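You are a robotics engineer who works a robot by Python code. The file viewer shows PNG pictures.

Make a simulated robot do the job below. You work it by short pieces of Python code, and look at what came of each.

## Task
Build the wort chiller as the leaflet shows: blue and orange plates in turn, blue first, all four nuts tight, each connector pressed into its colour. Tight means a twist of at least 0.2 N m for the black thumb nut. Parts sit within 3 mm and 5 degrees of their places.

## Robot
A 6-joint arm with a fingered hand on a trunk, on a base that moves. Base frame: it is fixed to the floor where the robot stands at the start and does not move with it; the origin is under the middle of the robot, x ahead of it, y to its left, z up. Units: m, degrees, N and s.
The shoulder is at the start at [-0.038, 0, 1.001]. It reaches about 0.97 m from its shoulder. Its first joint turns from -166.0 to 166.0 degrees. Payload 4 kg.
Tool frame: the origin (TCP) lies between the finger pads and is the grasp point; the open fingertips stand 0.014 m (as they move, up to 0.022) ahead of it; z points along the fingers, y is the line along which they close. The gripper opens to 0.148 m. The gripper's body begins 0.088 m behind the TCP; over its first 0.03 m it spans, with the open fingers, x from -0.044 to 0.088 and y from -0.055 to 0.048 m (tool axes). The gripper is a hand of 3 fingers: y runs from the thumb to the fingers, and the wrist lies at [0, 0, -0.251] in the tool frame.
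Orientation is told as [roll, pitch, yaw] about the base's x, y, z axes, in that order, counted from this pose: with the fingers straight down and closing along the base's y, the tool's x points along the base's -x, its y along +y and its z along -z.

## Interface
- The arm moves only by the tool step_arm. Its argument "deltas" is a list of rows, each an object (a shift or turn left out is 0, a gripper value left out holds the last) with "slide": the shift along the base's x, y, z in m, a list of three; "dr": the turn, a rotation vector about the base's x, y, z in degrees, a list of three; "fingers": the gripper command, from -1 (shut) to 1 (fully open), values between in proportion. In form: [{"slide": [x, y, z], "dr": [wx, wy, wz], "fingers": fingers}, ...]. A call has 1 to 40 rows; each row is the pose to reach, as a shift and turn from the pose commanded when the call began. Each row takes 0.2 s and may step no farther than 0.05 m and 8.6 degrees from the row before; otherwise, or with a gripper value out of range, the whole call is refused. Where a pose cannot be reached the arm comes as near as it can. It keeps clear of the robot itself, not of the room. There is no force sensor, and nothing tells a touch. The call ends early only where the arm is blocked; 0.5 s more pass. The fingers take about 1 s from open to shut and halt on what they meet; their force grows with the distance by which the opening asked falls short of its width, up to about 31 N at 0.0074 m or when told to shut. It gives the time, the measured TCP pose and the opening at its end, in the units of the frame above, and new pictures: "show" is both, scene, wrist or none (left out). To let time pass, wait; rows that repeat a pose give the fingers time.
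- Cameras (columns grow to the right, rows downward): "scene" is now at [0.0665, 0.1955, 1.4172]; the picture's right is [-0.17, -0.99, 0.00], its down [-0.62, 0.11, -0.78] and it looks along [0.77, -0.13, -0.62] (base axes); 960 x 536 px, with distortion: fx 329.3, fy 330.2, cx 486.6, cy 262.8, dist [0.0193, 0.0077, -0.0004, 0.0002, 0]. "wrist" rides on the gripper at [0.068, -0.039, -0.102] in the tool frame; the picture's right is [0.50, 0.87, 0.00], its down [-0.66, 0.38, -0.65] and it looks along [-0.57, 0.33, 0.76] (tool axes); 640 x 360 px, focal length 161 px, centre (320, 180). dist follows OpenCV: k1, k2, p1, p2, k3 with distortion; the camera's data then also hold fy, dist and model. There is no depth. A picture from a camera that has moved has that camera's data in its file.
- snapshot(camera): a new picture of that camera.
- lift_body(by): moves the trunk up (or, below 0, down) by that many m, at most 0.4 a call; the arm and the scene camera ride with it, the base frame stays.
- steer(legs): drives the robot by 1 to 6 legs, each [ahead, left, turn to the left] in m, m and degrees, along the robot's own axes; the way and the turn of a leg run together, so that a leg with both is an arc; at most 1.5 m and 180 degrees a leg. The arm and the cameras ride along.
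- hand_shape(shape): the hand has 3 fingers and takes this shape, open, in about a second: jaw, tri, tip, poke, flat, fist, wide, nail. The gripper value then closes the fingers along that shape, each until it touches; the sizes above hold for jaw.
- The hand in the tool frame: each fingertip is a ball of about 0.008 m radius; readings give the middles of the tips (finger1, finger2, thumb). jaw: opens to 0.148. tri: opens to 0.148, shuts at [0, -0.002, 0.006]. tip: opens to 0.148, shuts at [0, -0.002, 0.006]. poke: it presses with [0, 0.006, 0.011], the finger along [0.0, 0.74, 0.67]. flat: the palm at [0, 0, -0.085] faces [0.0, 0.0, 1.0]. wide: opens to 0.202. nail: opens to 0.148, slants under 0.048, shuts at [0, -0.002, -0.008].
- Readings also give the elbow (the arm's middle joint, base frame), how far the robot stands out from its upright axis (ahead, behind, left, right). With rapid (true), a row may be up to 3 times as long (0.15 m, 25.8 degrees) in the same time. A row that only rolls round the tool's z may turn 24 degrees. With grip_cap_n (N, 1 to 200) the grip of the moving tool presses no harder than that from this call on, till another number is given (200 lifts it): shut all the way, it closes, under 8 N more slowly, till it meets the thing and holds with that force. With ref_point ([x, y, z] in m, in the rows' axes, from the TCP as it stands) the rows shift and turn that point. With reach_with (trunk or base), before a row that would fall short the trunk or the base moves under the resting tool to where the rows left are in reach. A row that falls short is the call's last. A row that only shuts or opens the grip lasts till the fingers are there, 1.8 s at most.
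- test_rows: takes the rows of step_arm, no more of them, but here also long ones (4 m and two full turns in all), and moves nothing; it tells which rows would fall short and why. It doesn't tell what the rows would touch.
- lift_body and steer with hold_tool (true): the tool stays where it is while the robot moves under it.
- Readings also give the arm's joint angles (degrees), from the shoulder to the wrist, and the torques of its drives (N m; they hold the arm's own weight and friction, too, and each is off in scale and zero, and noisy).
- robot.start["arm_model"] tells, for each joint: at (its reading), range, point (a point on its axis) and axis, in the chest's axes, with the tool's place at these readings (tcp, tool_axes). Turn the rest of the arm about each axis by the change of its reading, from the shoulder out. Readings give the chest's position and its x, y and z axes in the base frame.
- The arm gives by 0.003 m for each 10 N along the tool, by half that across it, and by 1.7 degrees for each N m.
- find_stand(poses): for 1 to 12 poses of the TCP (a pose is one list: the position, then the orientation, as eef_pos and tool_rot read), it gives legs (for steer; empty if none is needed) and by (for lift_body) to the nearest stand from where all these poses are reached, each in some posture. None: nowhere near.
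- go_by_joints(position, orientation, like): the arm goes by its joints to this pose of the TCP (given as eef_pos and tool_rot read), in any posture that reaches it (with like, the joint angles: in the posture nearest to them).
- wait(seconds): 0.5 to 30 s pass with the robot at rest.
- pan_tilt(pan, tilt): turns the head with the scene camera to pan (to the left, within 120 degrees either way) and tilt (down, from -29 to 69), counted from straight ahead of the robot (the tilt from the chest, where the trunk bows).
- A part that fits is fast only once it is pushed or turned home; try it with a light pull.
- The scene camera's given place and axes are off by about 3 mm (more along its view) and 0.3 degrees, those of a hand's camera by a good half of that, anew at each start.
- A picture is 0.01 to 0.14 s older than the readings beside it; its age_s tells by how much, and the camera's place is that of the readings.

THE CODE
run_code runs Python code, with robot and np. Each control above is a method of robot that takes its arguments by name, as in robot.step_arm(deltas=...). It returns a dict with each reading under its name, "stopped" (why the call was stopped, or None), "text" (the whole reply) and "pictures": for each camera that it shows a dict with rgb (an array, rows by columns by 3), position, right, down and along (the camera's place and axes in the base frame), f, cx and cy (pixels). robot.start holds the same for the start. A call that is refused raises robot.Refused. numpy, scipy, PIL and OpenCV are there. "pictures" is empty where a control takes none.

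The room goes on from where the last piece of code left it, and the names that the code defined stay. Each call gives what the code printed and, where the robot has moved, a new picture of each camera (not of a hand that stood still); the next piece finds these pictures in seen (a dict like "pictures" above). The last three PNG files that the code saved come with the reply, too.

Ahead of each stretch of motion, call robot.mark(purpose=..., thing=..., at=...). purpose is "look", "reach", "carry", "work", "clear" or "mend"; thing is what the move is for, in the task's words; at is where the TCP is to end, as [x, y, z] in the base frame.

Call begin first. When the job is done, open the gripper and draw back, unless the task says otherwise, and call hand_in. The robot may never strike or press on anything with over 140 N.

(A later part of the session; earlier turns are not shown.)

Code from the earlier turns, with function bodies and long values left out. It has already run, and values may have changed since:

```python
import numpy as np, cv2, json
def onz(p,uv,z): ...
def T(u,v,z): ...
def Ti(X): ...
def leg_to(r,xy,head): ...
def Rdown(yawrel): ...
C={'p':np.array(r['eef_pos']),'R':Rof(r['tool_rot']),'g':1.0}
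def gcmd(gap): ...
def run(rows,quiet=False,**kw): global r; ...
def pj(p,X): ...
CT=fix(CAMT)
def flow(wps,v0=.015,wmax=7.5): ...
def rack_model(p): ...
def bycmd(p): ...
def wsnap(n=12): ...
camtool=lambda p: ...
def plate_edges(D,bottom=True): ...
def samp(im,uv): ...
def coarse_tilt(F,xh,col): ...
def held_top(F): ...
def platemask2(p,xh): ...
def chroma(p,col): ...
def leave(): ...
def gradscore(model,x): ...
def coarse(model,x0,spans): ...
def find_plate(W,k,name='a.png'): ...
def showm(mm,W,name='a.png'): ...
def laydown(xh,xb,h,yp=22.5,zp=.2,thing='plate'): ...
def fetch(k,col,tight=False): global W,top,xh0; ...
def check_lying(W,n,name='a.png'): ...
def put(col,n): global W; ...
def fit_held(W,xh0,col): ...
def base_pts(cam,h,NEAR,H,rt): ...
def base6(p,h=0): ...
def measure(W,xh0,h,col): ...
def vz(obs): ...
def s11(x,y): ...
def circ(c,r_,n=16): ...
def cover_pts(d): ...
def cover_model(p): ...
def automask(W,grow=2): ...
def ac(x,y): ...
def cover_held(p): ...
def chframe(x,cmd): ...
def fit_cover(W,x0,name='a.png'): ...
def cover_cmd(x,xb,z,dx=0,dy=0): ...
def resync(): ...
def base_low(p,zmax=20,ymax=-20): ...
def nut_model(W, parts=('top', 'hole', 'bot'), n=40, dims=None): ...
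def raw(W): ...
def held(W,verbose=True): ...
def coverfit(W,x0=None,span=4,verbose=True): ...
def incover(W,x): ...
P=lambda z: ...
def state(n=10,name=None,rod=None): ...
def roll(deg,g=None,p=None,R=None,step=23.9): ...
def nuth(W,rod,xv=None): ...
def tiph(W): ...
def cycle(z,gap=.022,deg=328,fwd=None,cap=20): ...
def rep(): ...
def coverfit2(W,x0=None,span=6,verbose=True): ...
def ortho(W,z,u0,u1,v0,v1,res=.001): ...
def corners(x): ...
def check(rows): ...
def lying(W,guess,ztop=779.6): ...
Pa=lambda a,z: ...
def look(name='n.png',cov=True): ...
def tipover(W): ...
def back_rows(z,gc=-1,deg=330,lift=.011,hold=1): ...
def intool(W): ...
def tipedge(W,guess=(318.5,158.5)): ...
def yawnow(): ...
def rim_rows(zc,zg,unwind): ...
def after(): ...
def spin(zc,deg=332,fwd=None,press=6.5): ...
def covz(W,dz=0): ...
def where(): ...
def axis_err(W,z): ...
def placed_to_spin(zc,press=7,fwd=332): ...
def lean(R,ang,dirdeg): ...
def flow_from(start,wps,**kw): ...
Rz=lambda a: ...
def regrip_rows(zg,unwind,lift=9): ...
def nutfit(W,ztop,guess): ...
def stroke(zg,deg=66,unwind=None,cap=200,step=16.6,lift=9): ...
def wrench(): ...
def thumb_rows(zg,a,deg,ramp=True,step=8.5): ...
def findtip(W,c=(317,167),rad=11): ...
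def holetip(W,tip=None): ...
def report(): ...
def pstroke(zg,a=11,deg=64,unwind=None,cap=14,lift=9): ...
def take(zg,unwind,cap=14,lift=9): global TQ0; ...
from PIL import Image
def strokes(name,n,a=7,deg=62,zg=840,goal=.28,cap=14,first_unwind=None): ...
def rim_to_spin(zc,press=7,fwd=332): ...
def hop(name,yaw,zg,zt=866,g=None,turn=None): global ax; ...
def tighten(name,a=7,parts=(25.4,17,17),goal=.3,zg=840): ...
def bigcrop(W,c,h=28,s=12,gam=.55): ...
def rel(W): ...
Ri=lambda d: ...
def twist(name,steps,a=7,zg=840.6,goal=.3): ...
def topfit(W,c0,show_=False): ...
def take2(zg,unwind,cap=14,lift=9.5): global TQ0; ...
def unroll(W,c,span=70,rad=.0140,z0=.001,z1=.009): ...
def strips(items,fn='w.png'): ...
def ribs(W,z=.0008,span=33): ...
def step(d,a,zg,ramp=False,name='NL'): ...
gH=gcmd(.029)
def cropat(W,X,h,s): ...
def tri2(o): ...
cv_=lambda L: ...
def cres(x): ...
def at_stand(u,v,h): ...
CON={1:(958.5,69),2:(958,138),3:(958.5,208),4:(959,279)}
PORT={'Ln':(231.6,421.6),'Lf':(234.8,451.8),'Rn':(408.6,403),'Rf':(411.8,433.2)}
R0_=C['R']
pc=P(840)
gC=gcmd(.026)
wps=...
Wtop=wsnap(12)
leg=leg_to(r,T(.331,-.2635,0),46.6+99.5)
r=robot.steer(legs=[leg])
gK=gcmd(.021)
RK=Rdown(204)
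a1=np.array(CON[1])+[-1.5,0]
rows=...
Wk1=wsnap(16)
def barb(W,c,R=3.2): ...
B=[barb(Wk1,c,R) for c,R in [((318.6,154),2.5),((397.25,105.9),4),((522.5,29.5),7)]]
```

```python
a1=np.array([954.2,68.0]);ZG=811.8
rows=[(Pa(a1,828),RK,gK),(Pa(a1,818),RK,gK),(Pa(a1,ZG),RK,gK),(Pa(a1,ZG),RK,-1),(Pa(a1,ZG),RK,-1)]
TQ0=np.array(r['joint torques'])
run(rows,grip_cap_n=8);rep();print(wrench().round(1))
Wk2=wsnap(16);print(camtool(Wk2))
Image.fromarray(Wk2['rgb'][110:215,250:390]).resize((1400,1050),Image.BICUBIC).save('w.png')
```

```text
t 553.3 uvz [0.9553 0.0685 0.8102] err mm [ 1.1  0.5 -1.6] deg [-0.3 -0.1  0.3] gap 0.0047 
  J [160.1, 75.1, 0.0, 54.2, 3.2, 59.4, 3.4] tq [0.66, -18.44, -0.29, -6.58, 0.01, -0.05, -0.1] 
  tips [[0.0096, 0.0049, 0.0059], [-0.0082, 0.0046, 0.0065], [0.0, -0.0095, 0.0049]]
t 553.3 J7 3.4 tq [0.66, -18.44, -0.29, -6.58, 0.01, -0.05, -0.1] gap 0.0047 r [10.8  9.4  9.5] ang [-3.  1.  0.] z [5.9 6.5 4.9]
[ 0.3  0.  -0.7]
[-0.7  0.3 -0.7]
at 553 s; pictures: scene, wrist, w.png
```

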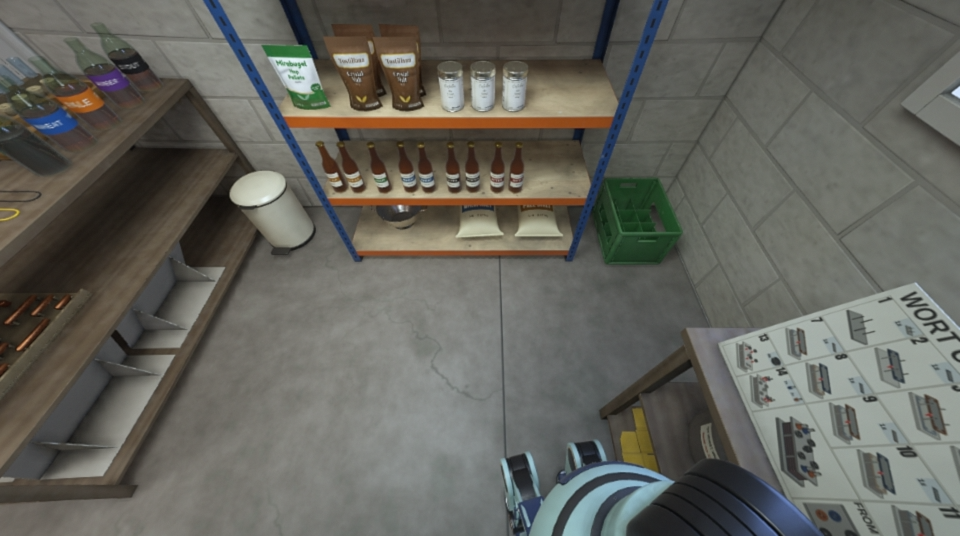

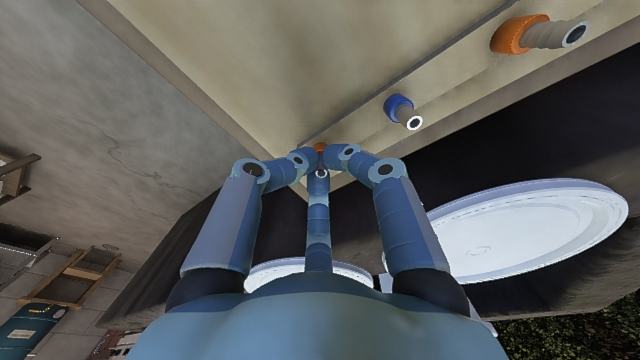

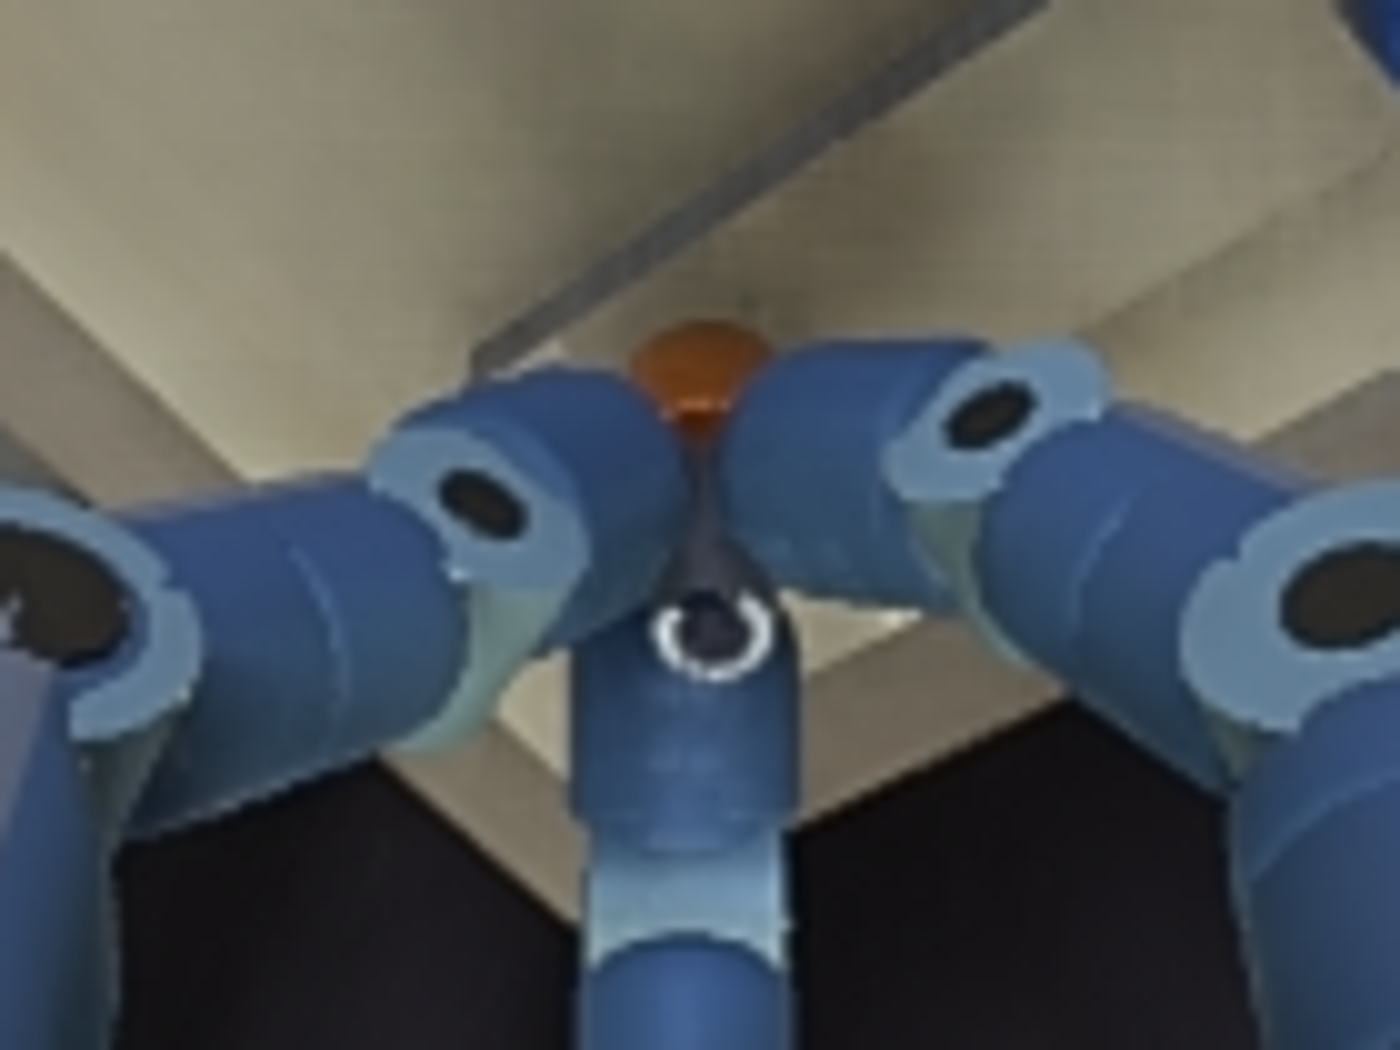

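```python
B2=[barb(Wk2,c,R) for c,R in [((320.6,172.6),2.8),((414.5,122.5),5),((575,34),8)]]
for b1,b2 in zip(B,B2): print((Ti(tri2([(Wk1,b1),(Wk2,b2)]))*1e3).round(1))
robot.mark(purpose='carry',thing='orange connector',at=[float(x) for x in Pa(PORT['Ln'],858)])
run([(Pa(a1,z),RK,-1) for z in (816,823,832,842)]);rep();print(wrench().round(1))
Wk3=wsnap(16);print(camtool(Wk3))
Image.fromarray(np.hstack([bigcrop(Wk2,(320,156),32,14,.75),bigcrop(Wk3,(320,156),32,14,.75)])).save('w.png')
```

```text
[954.8  68.6 813.8]
[953.2 137.9 819.3]
[955.4 207.3 817. ]
t 554.5 uvz [0.9549 0.0688 0.8405] err mm [ 0.7  0.8 -1.5] deg [-0.3 -0.1  0.3] gap 0.0048 
  J [160.3, 72.4, 0.0, 54.3, 3.1, 61.9, 3.4] tq [0.55, -17.84, -0.3, -6.86, -0.01, 0.01, -0.06] 
  tips [[0.0096, 0.0049, 0.0059], [-0.0082, 0.0046, 0.0065], [0.0, -0.0095, 0.0049]]
t 554.5 J7 3.4 tq [0.55, -17.84, -0.3, -6.86, -0.01, 0.01, -0.06] gap 0.0048 r [10.8  9.4  9.5] ang [-3.  1.  0.] z [5.9 6.5 4.9]
[ 0.3  0.  -0.3]
[ 0.2  1.6 -0.9]
at 555 s; pictures: scene, wrist, w.png
```

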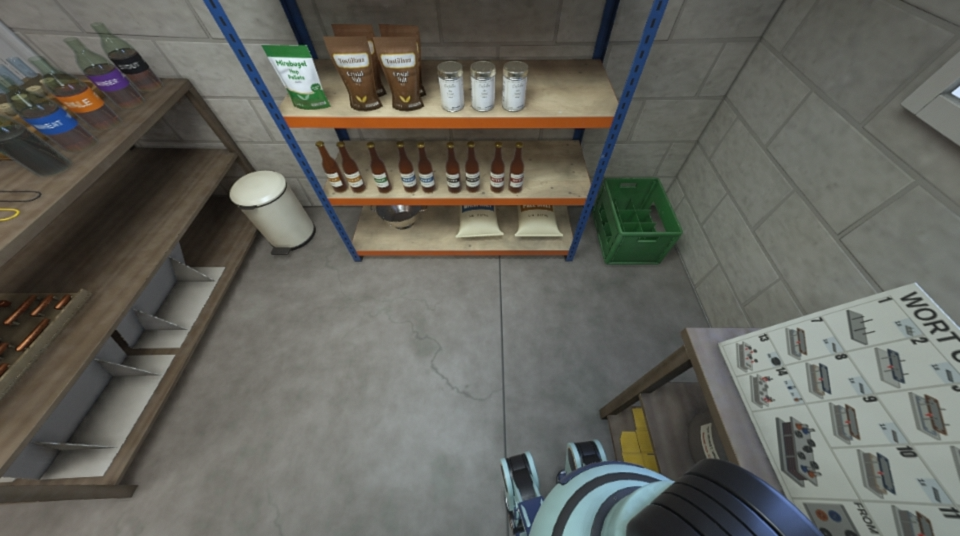

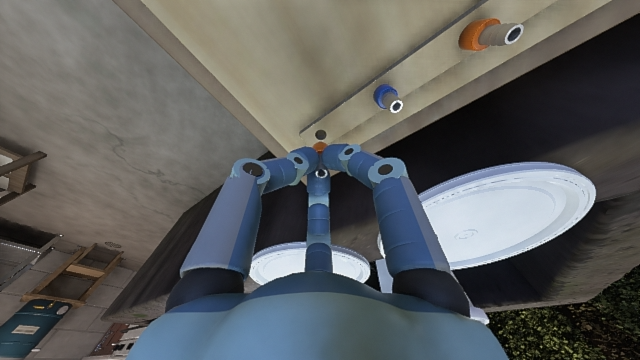

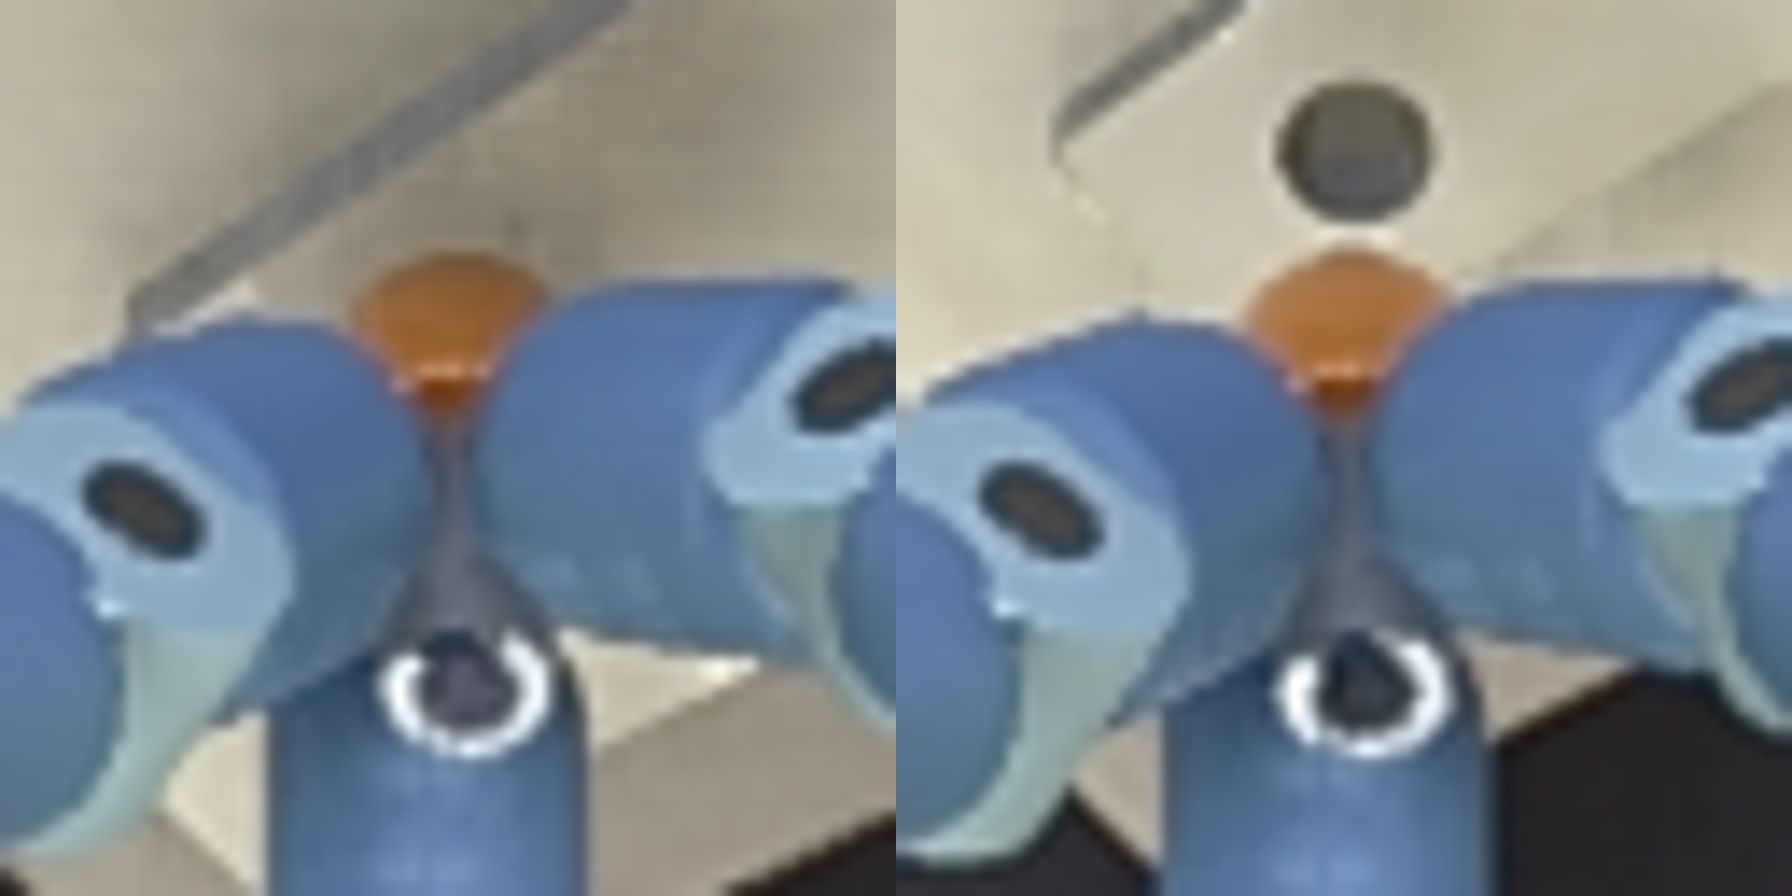

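```python
def inhand(W,ctop=(320.6,172.6),zt=-.0035):
    """the connector's barb top and collar foot in the tool's frame (mm)"""
    b=barb(W,ctop,2.8);top=onz(CT,b,zt)
    f=W['f32'];sat=np.abs(f[...,0]-f[...,2])/(f.mean(2)+10);return b,top*1e3
hole=np.array([288+(1355-896)/14-.5,124+152/14-.5]);print(hole,onz(CT,hole,.063)*1e3,onz(CT,(319.9,141.4),.0328)*1e3-[8.5*.867,-8.5*.497,0],inhand(Wk3))
def carry_to(port,R1,z1,via=((800,230),(560,365),(345,412))):
    p=np.array(port);wps=[(Pa(Ti(C['p'])[:2]*1e3+[-25,20],885),C['R'],-1,.035,.03)]
    for v_ in via:
        if v_[0]>p[0]+60: wps.append((Pa(v_,903),R1,-1,.046,.12))
    wps+=[(Pa(p,900),R1,-1,.022,.03),(Pa(p,z1),R1,-1,.007)]
    return flow(wps,v0=.012)
rows=carry_to(np.array(PORT['Ln'])+[-2.5,-1],RK,877);check(rows)
for p_,R_,g_ in rows: print((Ti(p_)*1e3).round(0),end=' ')
run(rows);Wp1=wsnap(16);print(camtool(Wp1),inhand(Wp1))
Image.fromarray(Wp1['rgb'][60:220,220:420]).resize((1500,1200),Image.BICUBIC).save('w.png')
```

```text
[320.2857 134.3571] [ 2.7228  1.6135 63.    ] [ 1.3724  1.7316 32.8   ] (array([320.9243, 172.7684]), array([ 2.3714,  2.031 , -3.5   ]))
rows 24 clear 0.171 |J7| 73.0 |J1| 160.0 ik 0.0 elbow min 45.0 end [89. 65.  0. 45. 10. 70. 73.]
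[947.  73. 854.] [937.  82. 870.] [918. 100. 885.] [894. 126. 890.] [869. 154. 893.] [842. 183. 897.] [811. 210. 899.] [777. 236. 901.] [741. 261. 902.] [703. 284. 903.] [665. 306. 903.] [625. 327. 903.] [585. 345. 903.] [544. 362. 903.] [502. 376. 903.] [459. 387. 903.] [415. 396. 903.] [373. 404. 903.] [332. 411. 902.] [296. 415. 902.] [265. 418. 901.] [239. 420. 898.] [229. 421. 886.] [229. 421. 877.] t 559.8 uvz [0.2293 0.4206 0.8766] err mm [ 0.2  0.  -0.4] deg [-0.4 -0.2  0.1] gap 0.0038 
  J [88.9, 65.8, 0.0, 43.7, 9.6, 71.0, 73.4] tq [2.73, -18.95, -0.26, -6.76, 0.05, -0.15, -0.14] 
  tips [[0.0096, 0.0049, 0.0059], [-0.0082, 0.0046, 0.0065], [-0.0002, -0.0082, 0.0066]]
[-0.8  1.   0.3] (array([321.332 , 173.1785]), array([ 2.1822,  2.5095, -3.5   ]))
at 560 s; pictures: scene, wrist, w.png
```

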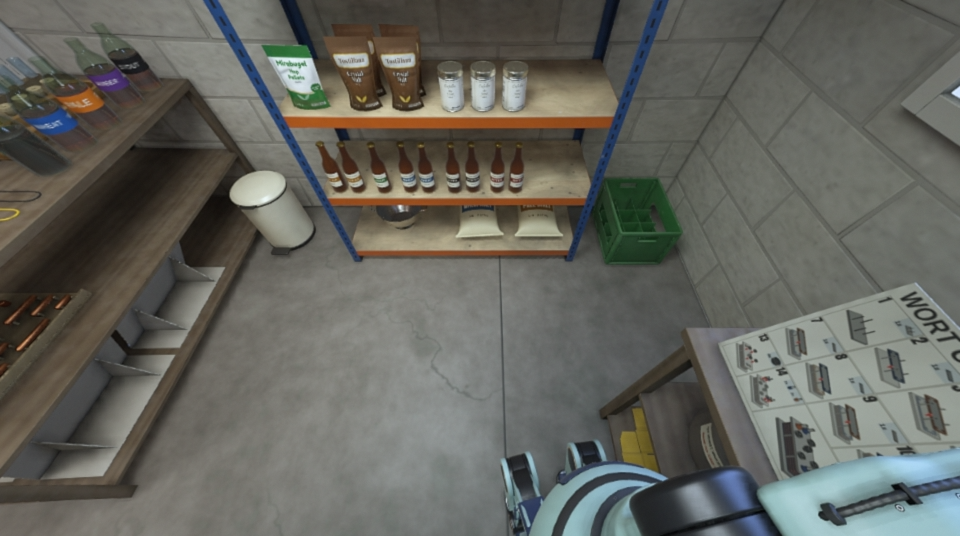

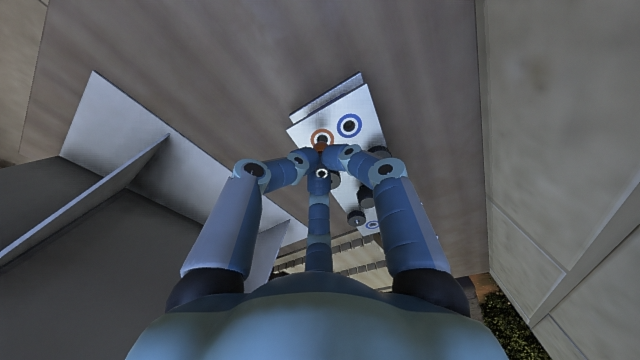

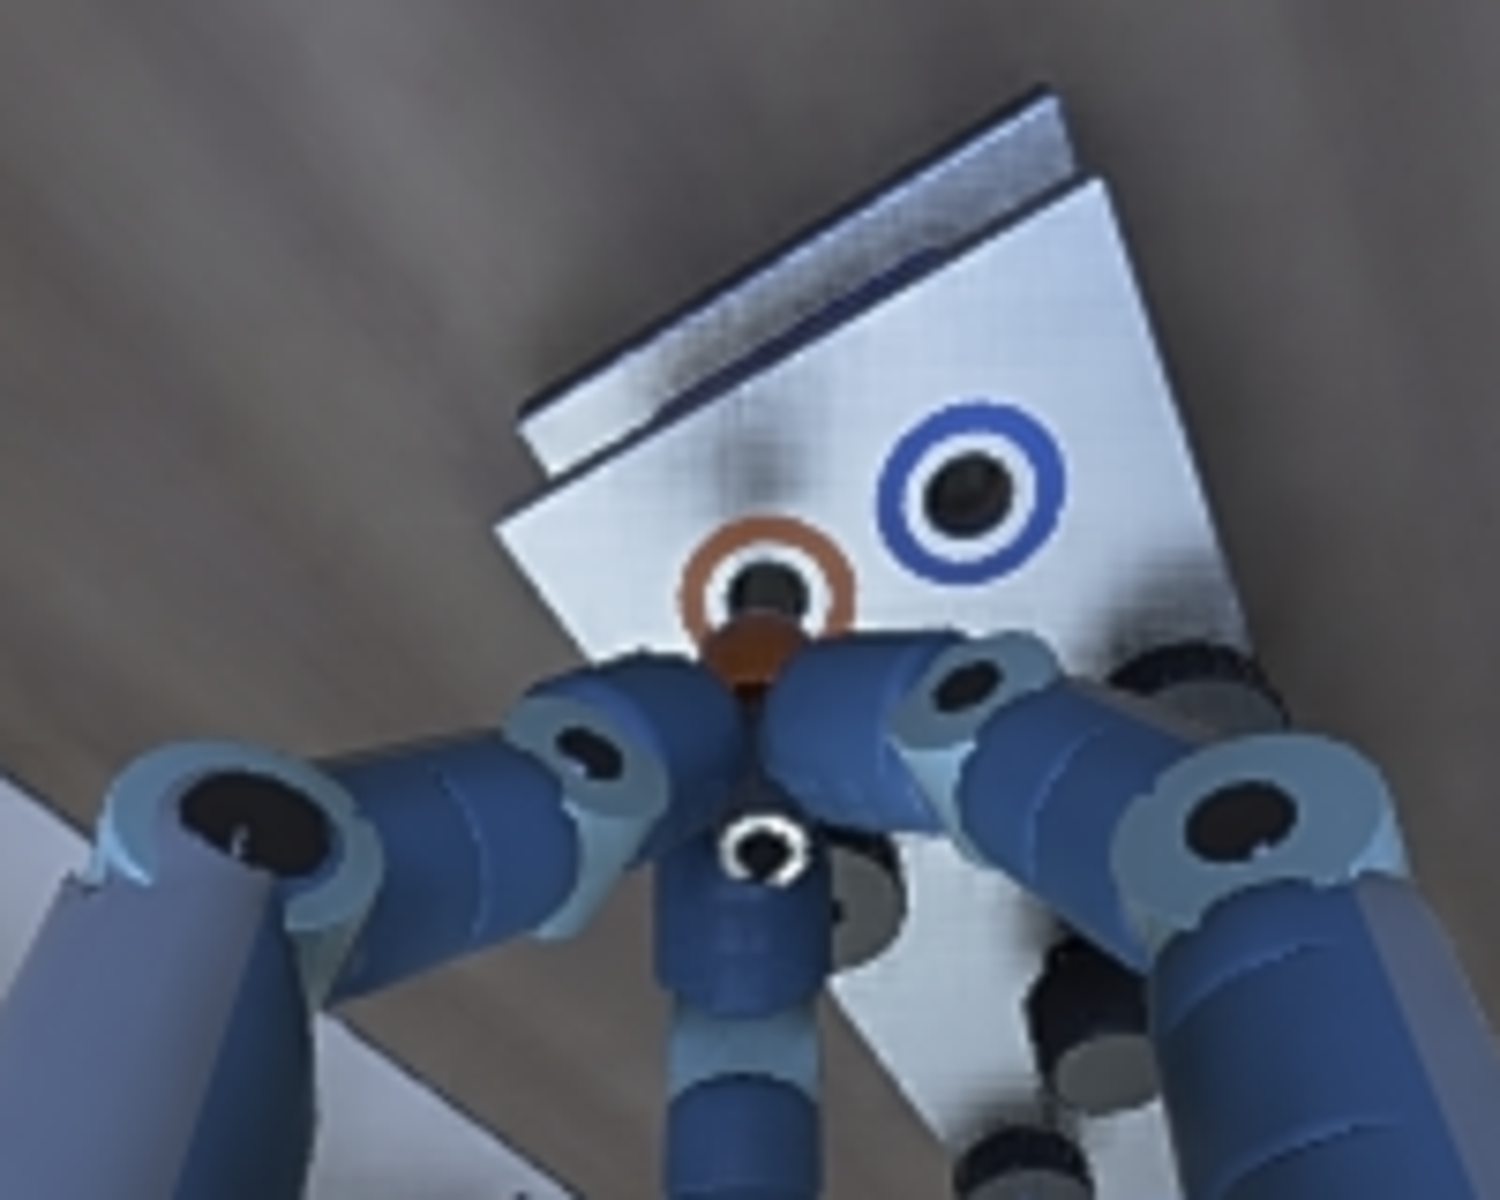

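```python
def circfit(W,c,z,rad,chan,sign,keep=None,band=2.0,free_r=False,cam=None):
    """circle at height z of the tool's frame (mm), fitted to the edge of a channel; gives centre, radius, points"""
    cam=CT if cam is None else cam;c=np.array(c,float);an=np.radians(np.arange(0,360,5));D=np.c_[np.cos(an),np.sin(an)];chan=chan.astype(np.float32)
    for it in range(4):
        rs=np.arange(-band,band+.01,.1)+rad
        uv=np.array([pj(cam,np.c_[c+D*x,np.full(len(an),z)]*1e-3) for x in rs]).astype(np.float32)
        pr=cv2.remap(chan,uv[...,0],uv[...,1],cv2.INTER_CUBIC);d=sign*np.diff(cv2.GaussianBlur(pr,(1,0),sigmaX=.1,sigmaY=2),axis=0);i=d.argmax(0);re=rs[i]+.05;st_=d.max(0)
        ok=(i>1)&(i<len(rs)-3)
        if keep is not None: ok&=keep(np.degrees(an),uv[len(rs)//2])
        ok&=st_>.4*np.median(st_[ok])
        A=np.c_[D,np.ones(len(an))] if free_r else D;b=re-(0 if free_r else rad);w=ok*1.
        for k in range(6):
            x=np.linalg.lstsq(A*w[:,None],b*w,rcond=None)[0];e=b-A@x;w=ok/(1+(e/.25)**2)
        c=c+x[:2]
        if free_r: rad=x[2]
    return c,rad,uv[i,np.arange(len(an))][ok],np.median(np.abs(e[ok]))
near=lambda lim:(lambda a,uv:np.abs((a+29.8+180)%360-180)<lim)
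def colour(W,col):
    f=W['f32'];return (f[...,0]-f[...,2])*(1 if col=='o' else -1)
def measure(W,col,zc_=32.8,other=True,draw=True):
    zp=W['cmd'][0][2]*1e3-823.3;ch=colour(W,col);g_=W['f32'].mean(2)
    best=max(((np.mean(cv2.remap(ch.astype(np.float32),*pj(CT,np.c_[[x,y]+10.6*np.c_[np.cos(a_),np.sin(a_)],np.full(len(a_),zp)]*1e-3).astype(np.float32).T[:,:,None],cv2.INTER_LINEAR)),x,y) for a_ in [np.radians(np.arange(-120,61,10))] for x in np.arange(-8,10,1.) for y in np.arange(-8,10,1.)))
    c1,r1,p1,e1=circfit(W,best[1:],zp,12.35,g_,1,near(95),free_r=True);c2,r2,p2,e2=circfit(W,c1,zp,9.,g_,-1,near(90),band=1.4,free_r=True);c3,r3,p3,e3=circfit(W,c1,zp,5.8,g_,1,near(80),band=1.4,free_r=True)
    print('port',c1.round(2),round(r1,2),c2.round(2),round(r2,2),c3.round(2),round(r3,2),'z',round(zp,1))
    if draw:
        im=bigcrop(W,(321,152),32,14,.75).copy()
        for q_ in np.vstack([p1,p2,p3]): cv2.circle(im,tuple(((q_-[289,120]+.5)*14).round().astype(int)),2,(0,255,0),-1)
        W['draw']=im
    return (c1+c2)/2
for W_ in (Wk2,Wk3,Wp1):
    f=W_['f32'];ch=(f[...,0]-f[...,2]) if W_ is not Wp1 else (f[...,0]-f[...,1])
    c,_,p_,e=circfit(W_,(1.4,1.7),32.8,8.5,ch,-1,near(50),band=1.6);print('foot',c.round(2),len(p_),round(e,2))
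pc=measure(Wp1,'o');im=Wp1['draw']
for q_ in p_: cv2.circle(im,tuple(((q_-[289,120]+.5)*14).round().astype(int)),2,(255,255,0),-1)
Image.fromarray(im).save('w.png')
c,rad,p_,e=circfit(Wk3,(2.7,1.6),63.,6.,Wk3['f32'].mean(2),1,free_r=True);print('holder hole',c.round(2),rad)
```

```text
foot [1.01 2.17] 20 0.2
foot [1.19 2.42] 20 0.2
foot [1.63 2.9 ] 20 0.43
port [2.13 3.77] 12.31 [1.88 3.99] 8.86 [2.51 3.64] 5.75 z 53.7
holder hole [2.63 1.8 ] 5.9835696689239635
at 560 s; pictures: w.png
```

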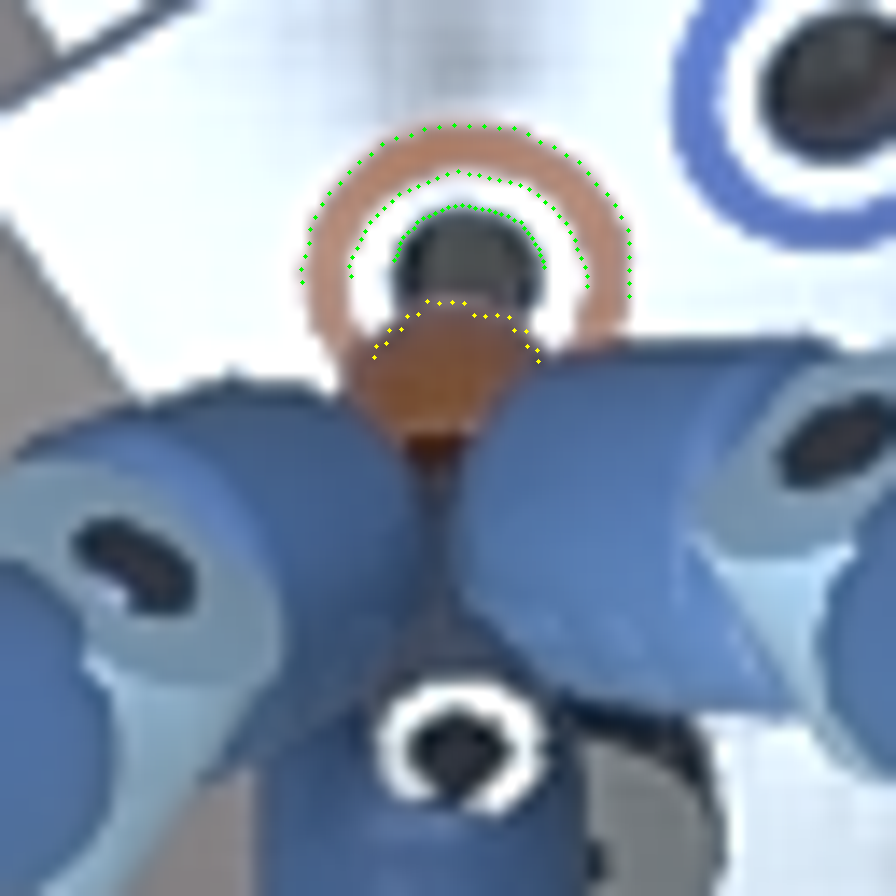

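```python
ap=Ti(C['p'])[:2]*1e3+[1.4,.7];print(ap)
TQ0=np.array(r['joint torques'])
run([(Pa(ap,z),RK,-1) for z in (871,866,862,859.5)]);print(wrench().round(1))
Wp2=wsnap(16);print(camtool(Wp2),inhand(Wp2));pc=measure(Wp2,'o')
Image.fromarray(np.hstack([bigcrop(Wp2,(321,152),32,14,.75),Wp2['draw']])).save('w.png')
```

```text
[230.5 421.3]
t 560.8 uvz [0.2307 0.4203 0.8626] err mm [ 0.2 -1.   3.1] deg [-0.2 -0.1  0.2] gap 0.0037 
  J [88.9, 66.6, 0.0, 44.4, 9.7, 69.3, 73.0] tq [2.21, -15.5, -0.34, -5.01, -0.04, -0.12, -0.08] 
  tips [[0.0106, 0.0051, 0.0046], [-0.0082, 0.0046, 0.0065], [-0.0002, -0.0082, 0.0066]]
[-0.3  0.1  5. ]
[-1.   1.   3.2] (array([321.2269, 174.3491]), array([ 1.1406,  3.0319, -3.5   ]))
port [4.43 0.92] 12.2 [4.54 0.91] 8.44 [4.61 0.99] 6.08 z 36.2
at 561 s; pictures: scene, wrist, w.png
```

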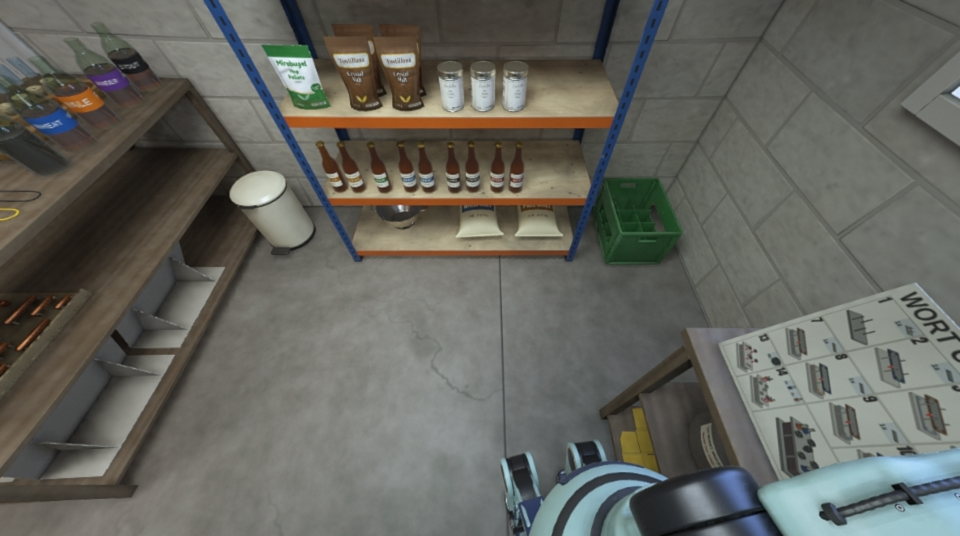

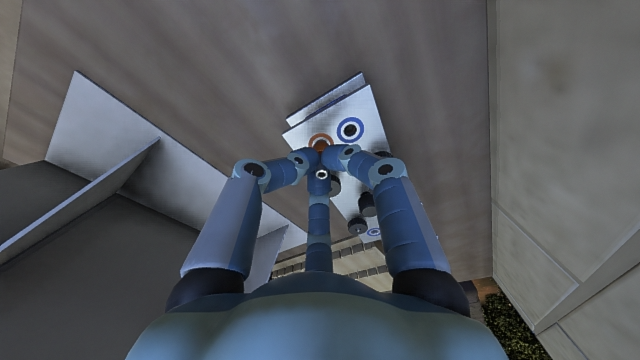

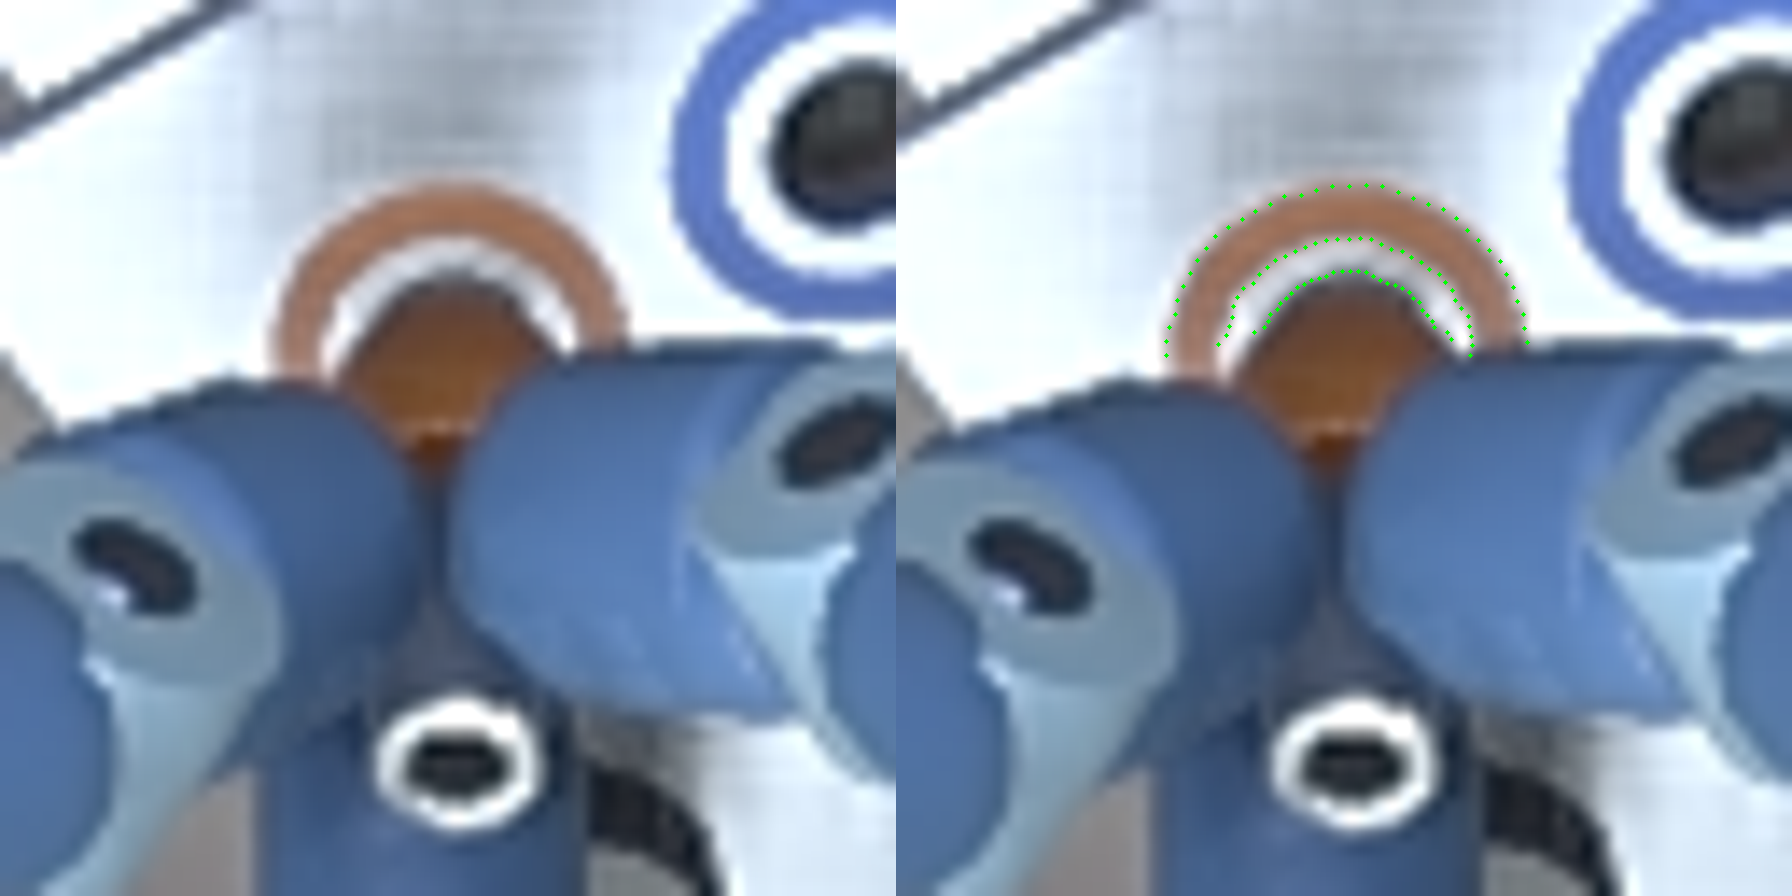

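```python
robot.mark(purpose='work',thing='orange connector',at=[float(x) for x in Pa(ap,855)])
ap=ap+[-.9,1.2]
run([(Pa(ap,z),RK,-1) for z in (856,852,848)]);rep();print(wrench().round(1))
Wp3=wsnap(16);print(camtool(Wp3),inhand(Wp3,(321,175)))
Image.fromarray(np.hstack([bigcrop(Wp2,(321,156),32,14,.75),bigcrop(Wp3,(321,156),32,14,.75)])).save('w.png')
```

```text
t 561.6 uvz [0.2306 0.4235 0.8557] err mm [1.  1.  7.7] deg [ 0.1 -0.1  0.1] gap 0.0046 
  J [88.8, 67.4, 0.0, 43.9, 9.7, 68.6, 73.1] tq [2.1, -11.76, -0.36, -2.81, -0.12, -0.55, -0.15] 
  tips [[0.0106, 0.0051, 0.0046], [-0.0082, 0.0046, 0.0065], [-0.0002, -0.0082, 0.0066]]
t 561.6 J7 73.1 tq [2.1, -11.76, -0.36, -2.81, -0.12, -0.55, -0.15] gap 0.0046 r [11.8  9.4  8.2] ang [-4.  1. -1.] z [4.6 6.5 6.6]
[-0.6 -1.5 11.5]
[0.6 0.6 7.5] (array([321.5697, 174.2863]), array([ 1.3288,  3.2307, -3.5   ]))
at 562 s; pictures: scene, wrist, w.png
```

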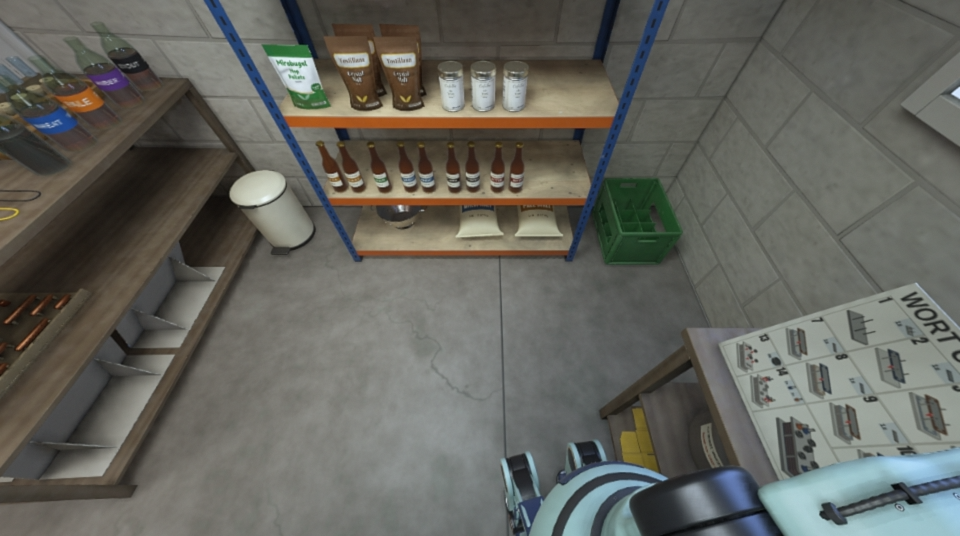

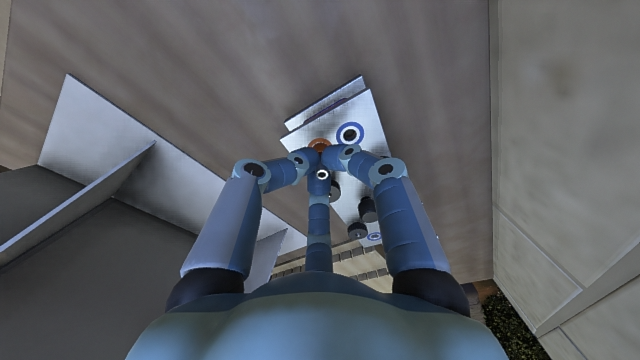

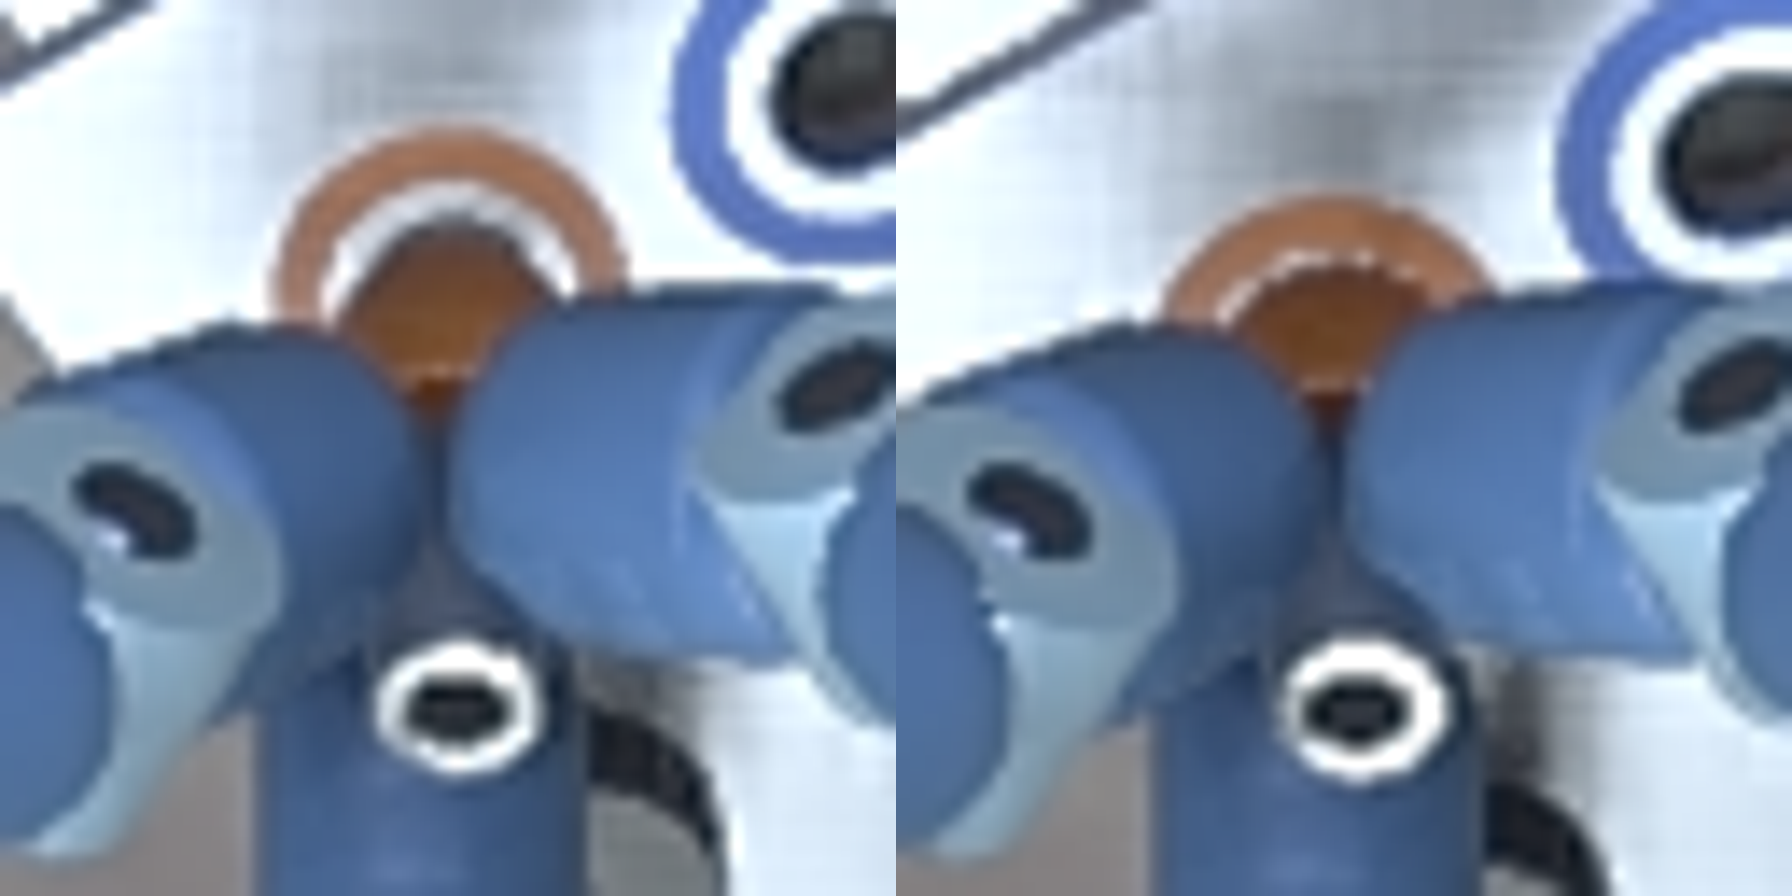

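```python
run([(Pa(ap+[-.3,-.3],z),RK,-1) for z in (843,839)]);rep();print(wrench().round(1))
Wp4=wsnap(16);print(camtool(Wp4),inhand(Wp4,(321,175)))
Image.fromarray(np.hstack([bigcrop(Wp3,(321,156),32,14,.75),bigcrop(Wp4,(321,156),32,14,.75)])).save('w.png')
```

```text
t 562.3 uvz [0.231  0.422  0.8542] err mm [ 1.7 -0.2 15.2] deg [ 0.6 -0.2  0.2] gap 0.0056 
  J [88.7, 67.4, 0.0, 44.4, 9.6, 67.9, 73.1] tq [-0.18, -2.78, -0.35, 1.73, 0.18, -0.85, -0.06] 
  tips [[0.0106, 0.0051, 0.0046], [-0.0099, 0.0051, 0.0044], [-0.0002, -0.0086, 0.0063]]
t 562.3 J7 73.1 tq [-0.18, -2.78, -0.35, 1.73, 0.18, -0.85, -0.06] gap 0.0056 r [11.8 11.1  8.6] ang [-4.  3. -1.] z [4.6 4.4 6.3]
[ 0.8 -2.6 25.6]
[ 1.1 -0.6 15.6] (array([320.6552, 174.7663]), array([ 0.5565,  2.859 , -3.5   ]))
at 562 s; pictures: scene, wrist, w.png
```

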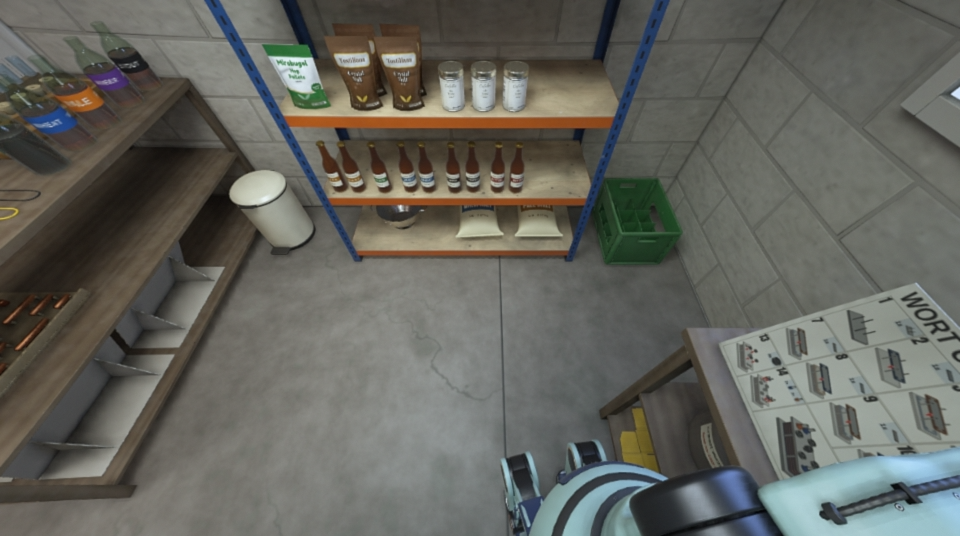

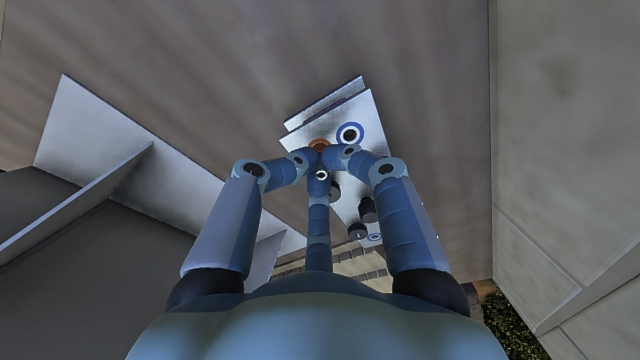

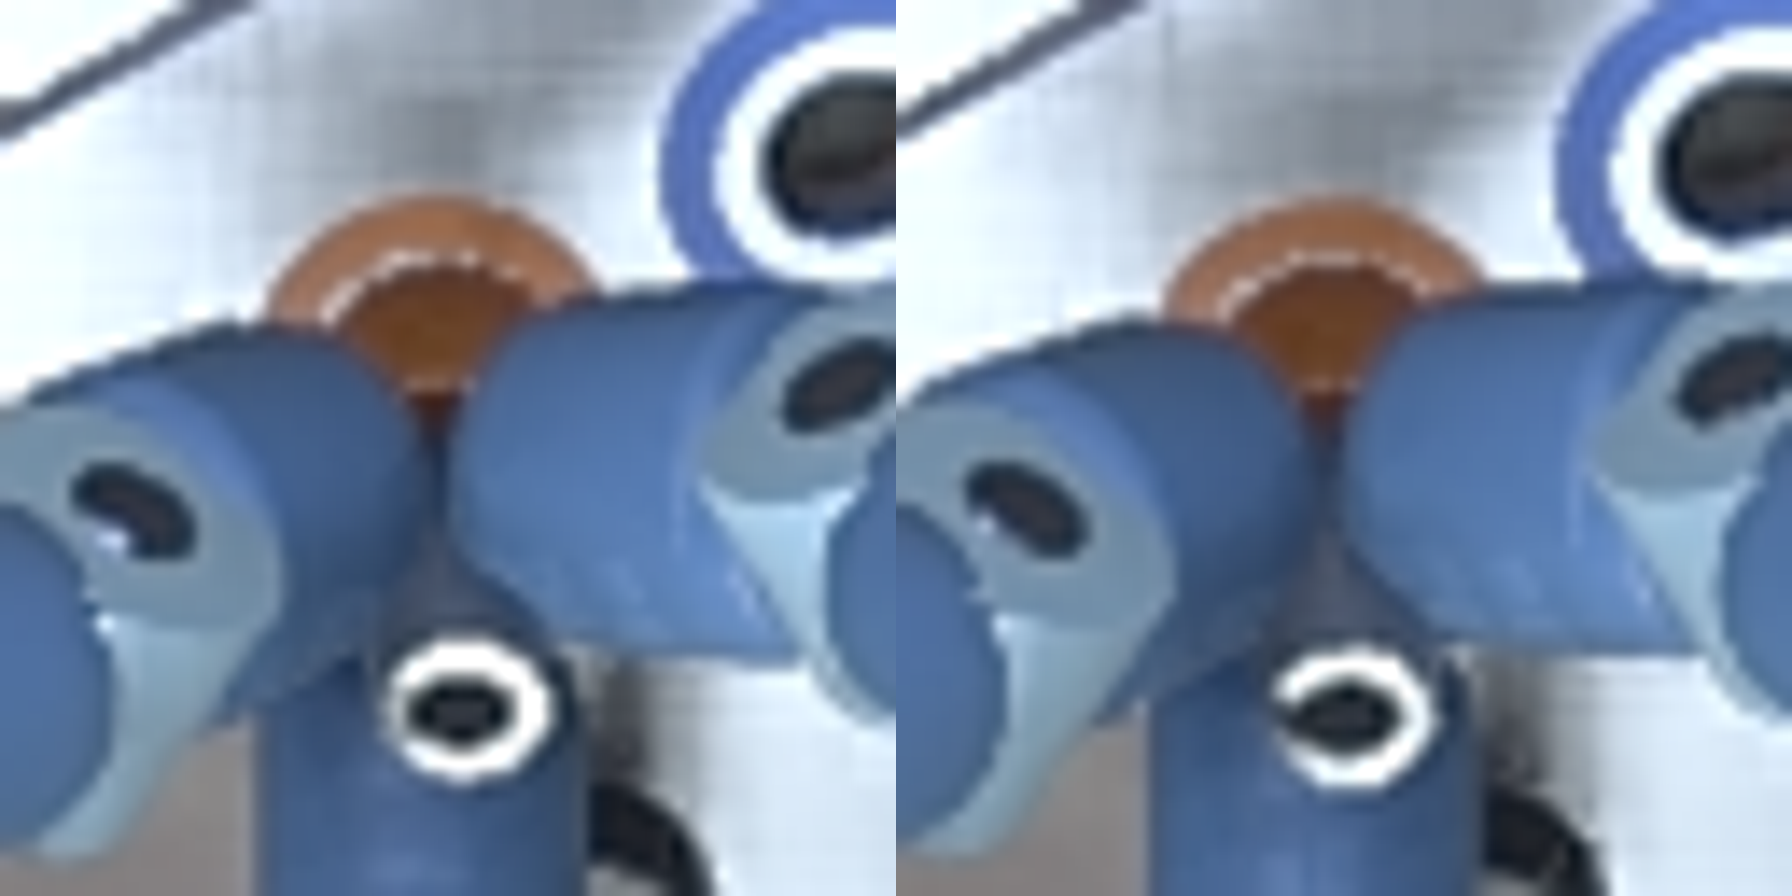

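```python
run([(Pa(ap+[0,-.3],z),RK,-1) for z in (848,856,860)]);rep();print(wrench().round(1))
Wp5=wsnap(16);print(camtool(Wp5),inhand(Wp5,(321,174)))
Image.fromarray(np.hstack([bigcrop(Wp4,(321,156),32,14,.75),bigcrop(Wp5,(321,156),32,14,.75)])).save('w.png')
```

```text
t 563.2 uvz [0.2302 0.4228 0.857 ] err mm [ 0.6  0.6 -3. ] deg [-0.1 -0.1  0.2] gap 0.0038 
  J [88.8, 67.0, 0.0, 44.4, 9.7, 68.8, 73.1] tq [3.16, -19.38, -0.35, -7.47, 0.02, -0.1, -0.12] 
  tips [[0.0102, 0.0051, 0.0062], [-0.009, 0.0042, 0.0065], [-0.0002, -0.0086, 0.0063]]
t 563.2 J7 73.1 tq [3.16, -19.38, -0.35, -7.47, 0.02, -0.1, -0.12] gap 0.0038 r [11.4  9.9  8.6] ang [-3.  5. -1.] z [6.2 6.5 6.3]
[-0.2  0.  -1.2]
[ 0.4 -0.5 -2.7] (array([320.8836, 173.0126]), array([ 2.1485,  2.1261, -3.5   ]))
at 563 s; pictures: scene, wrist, w.png
```

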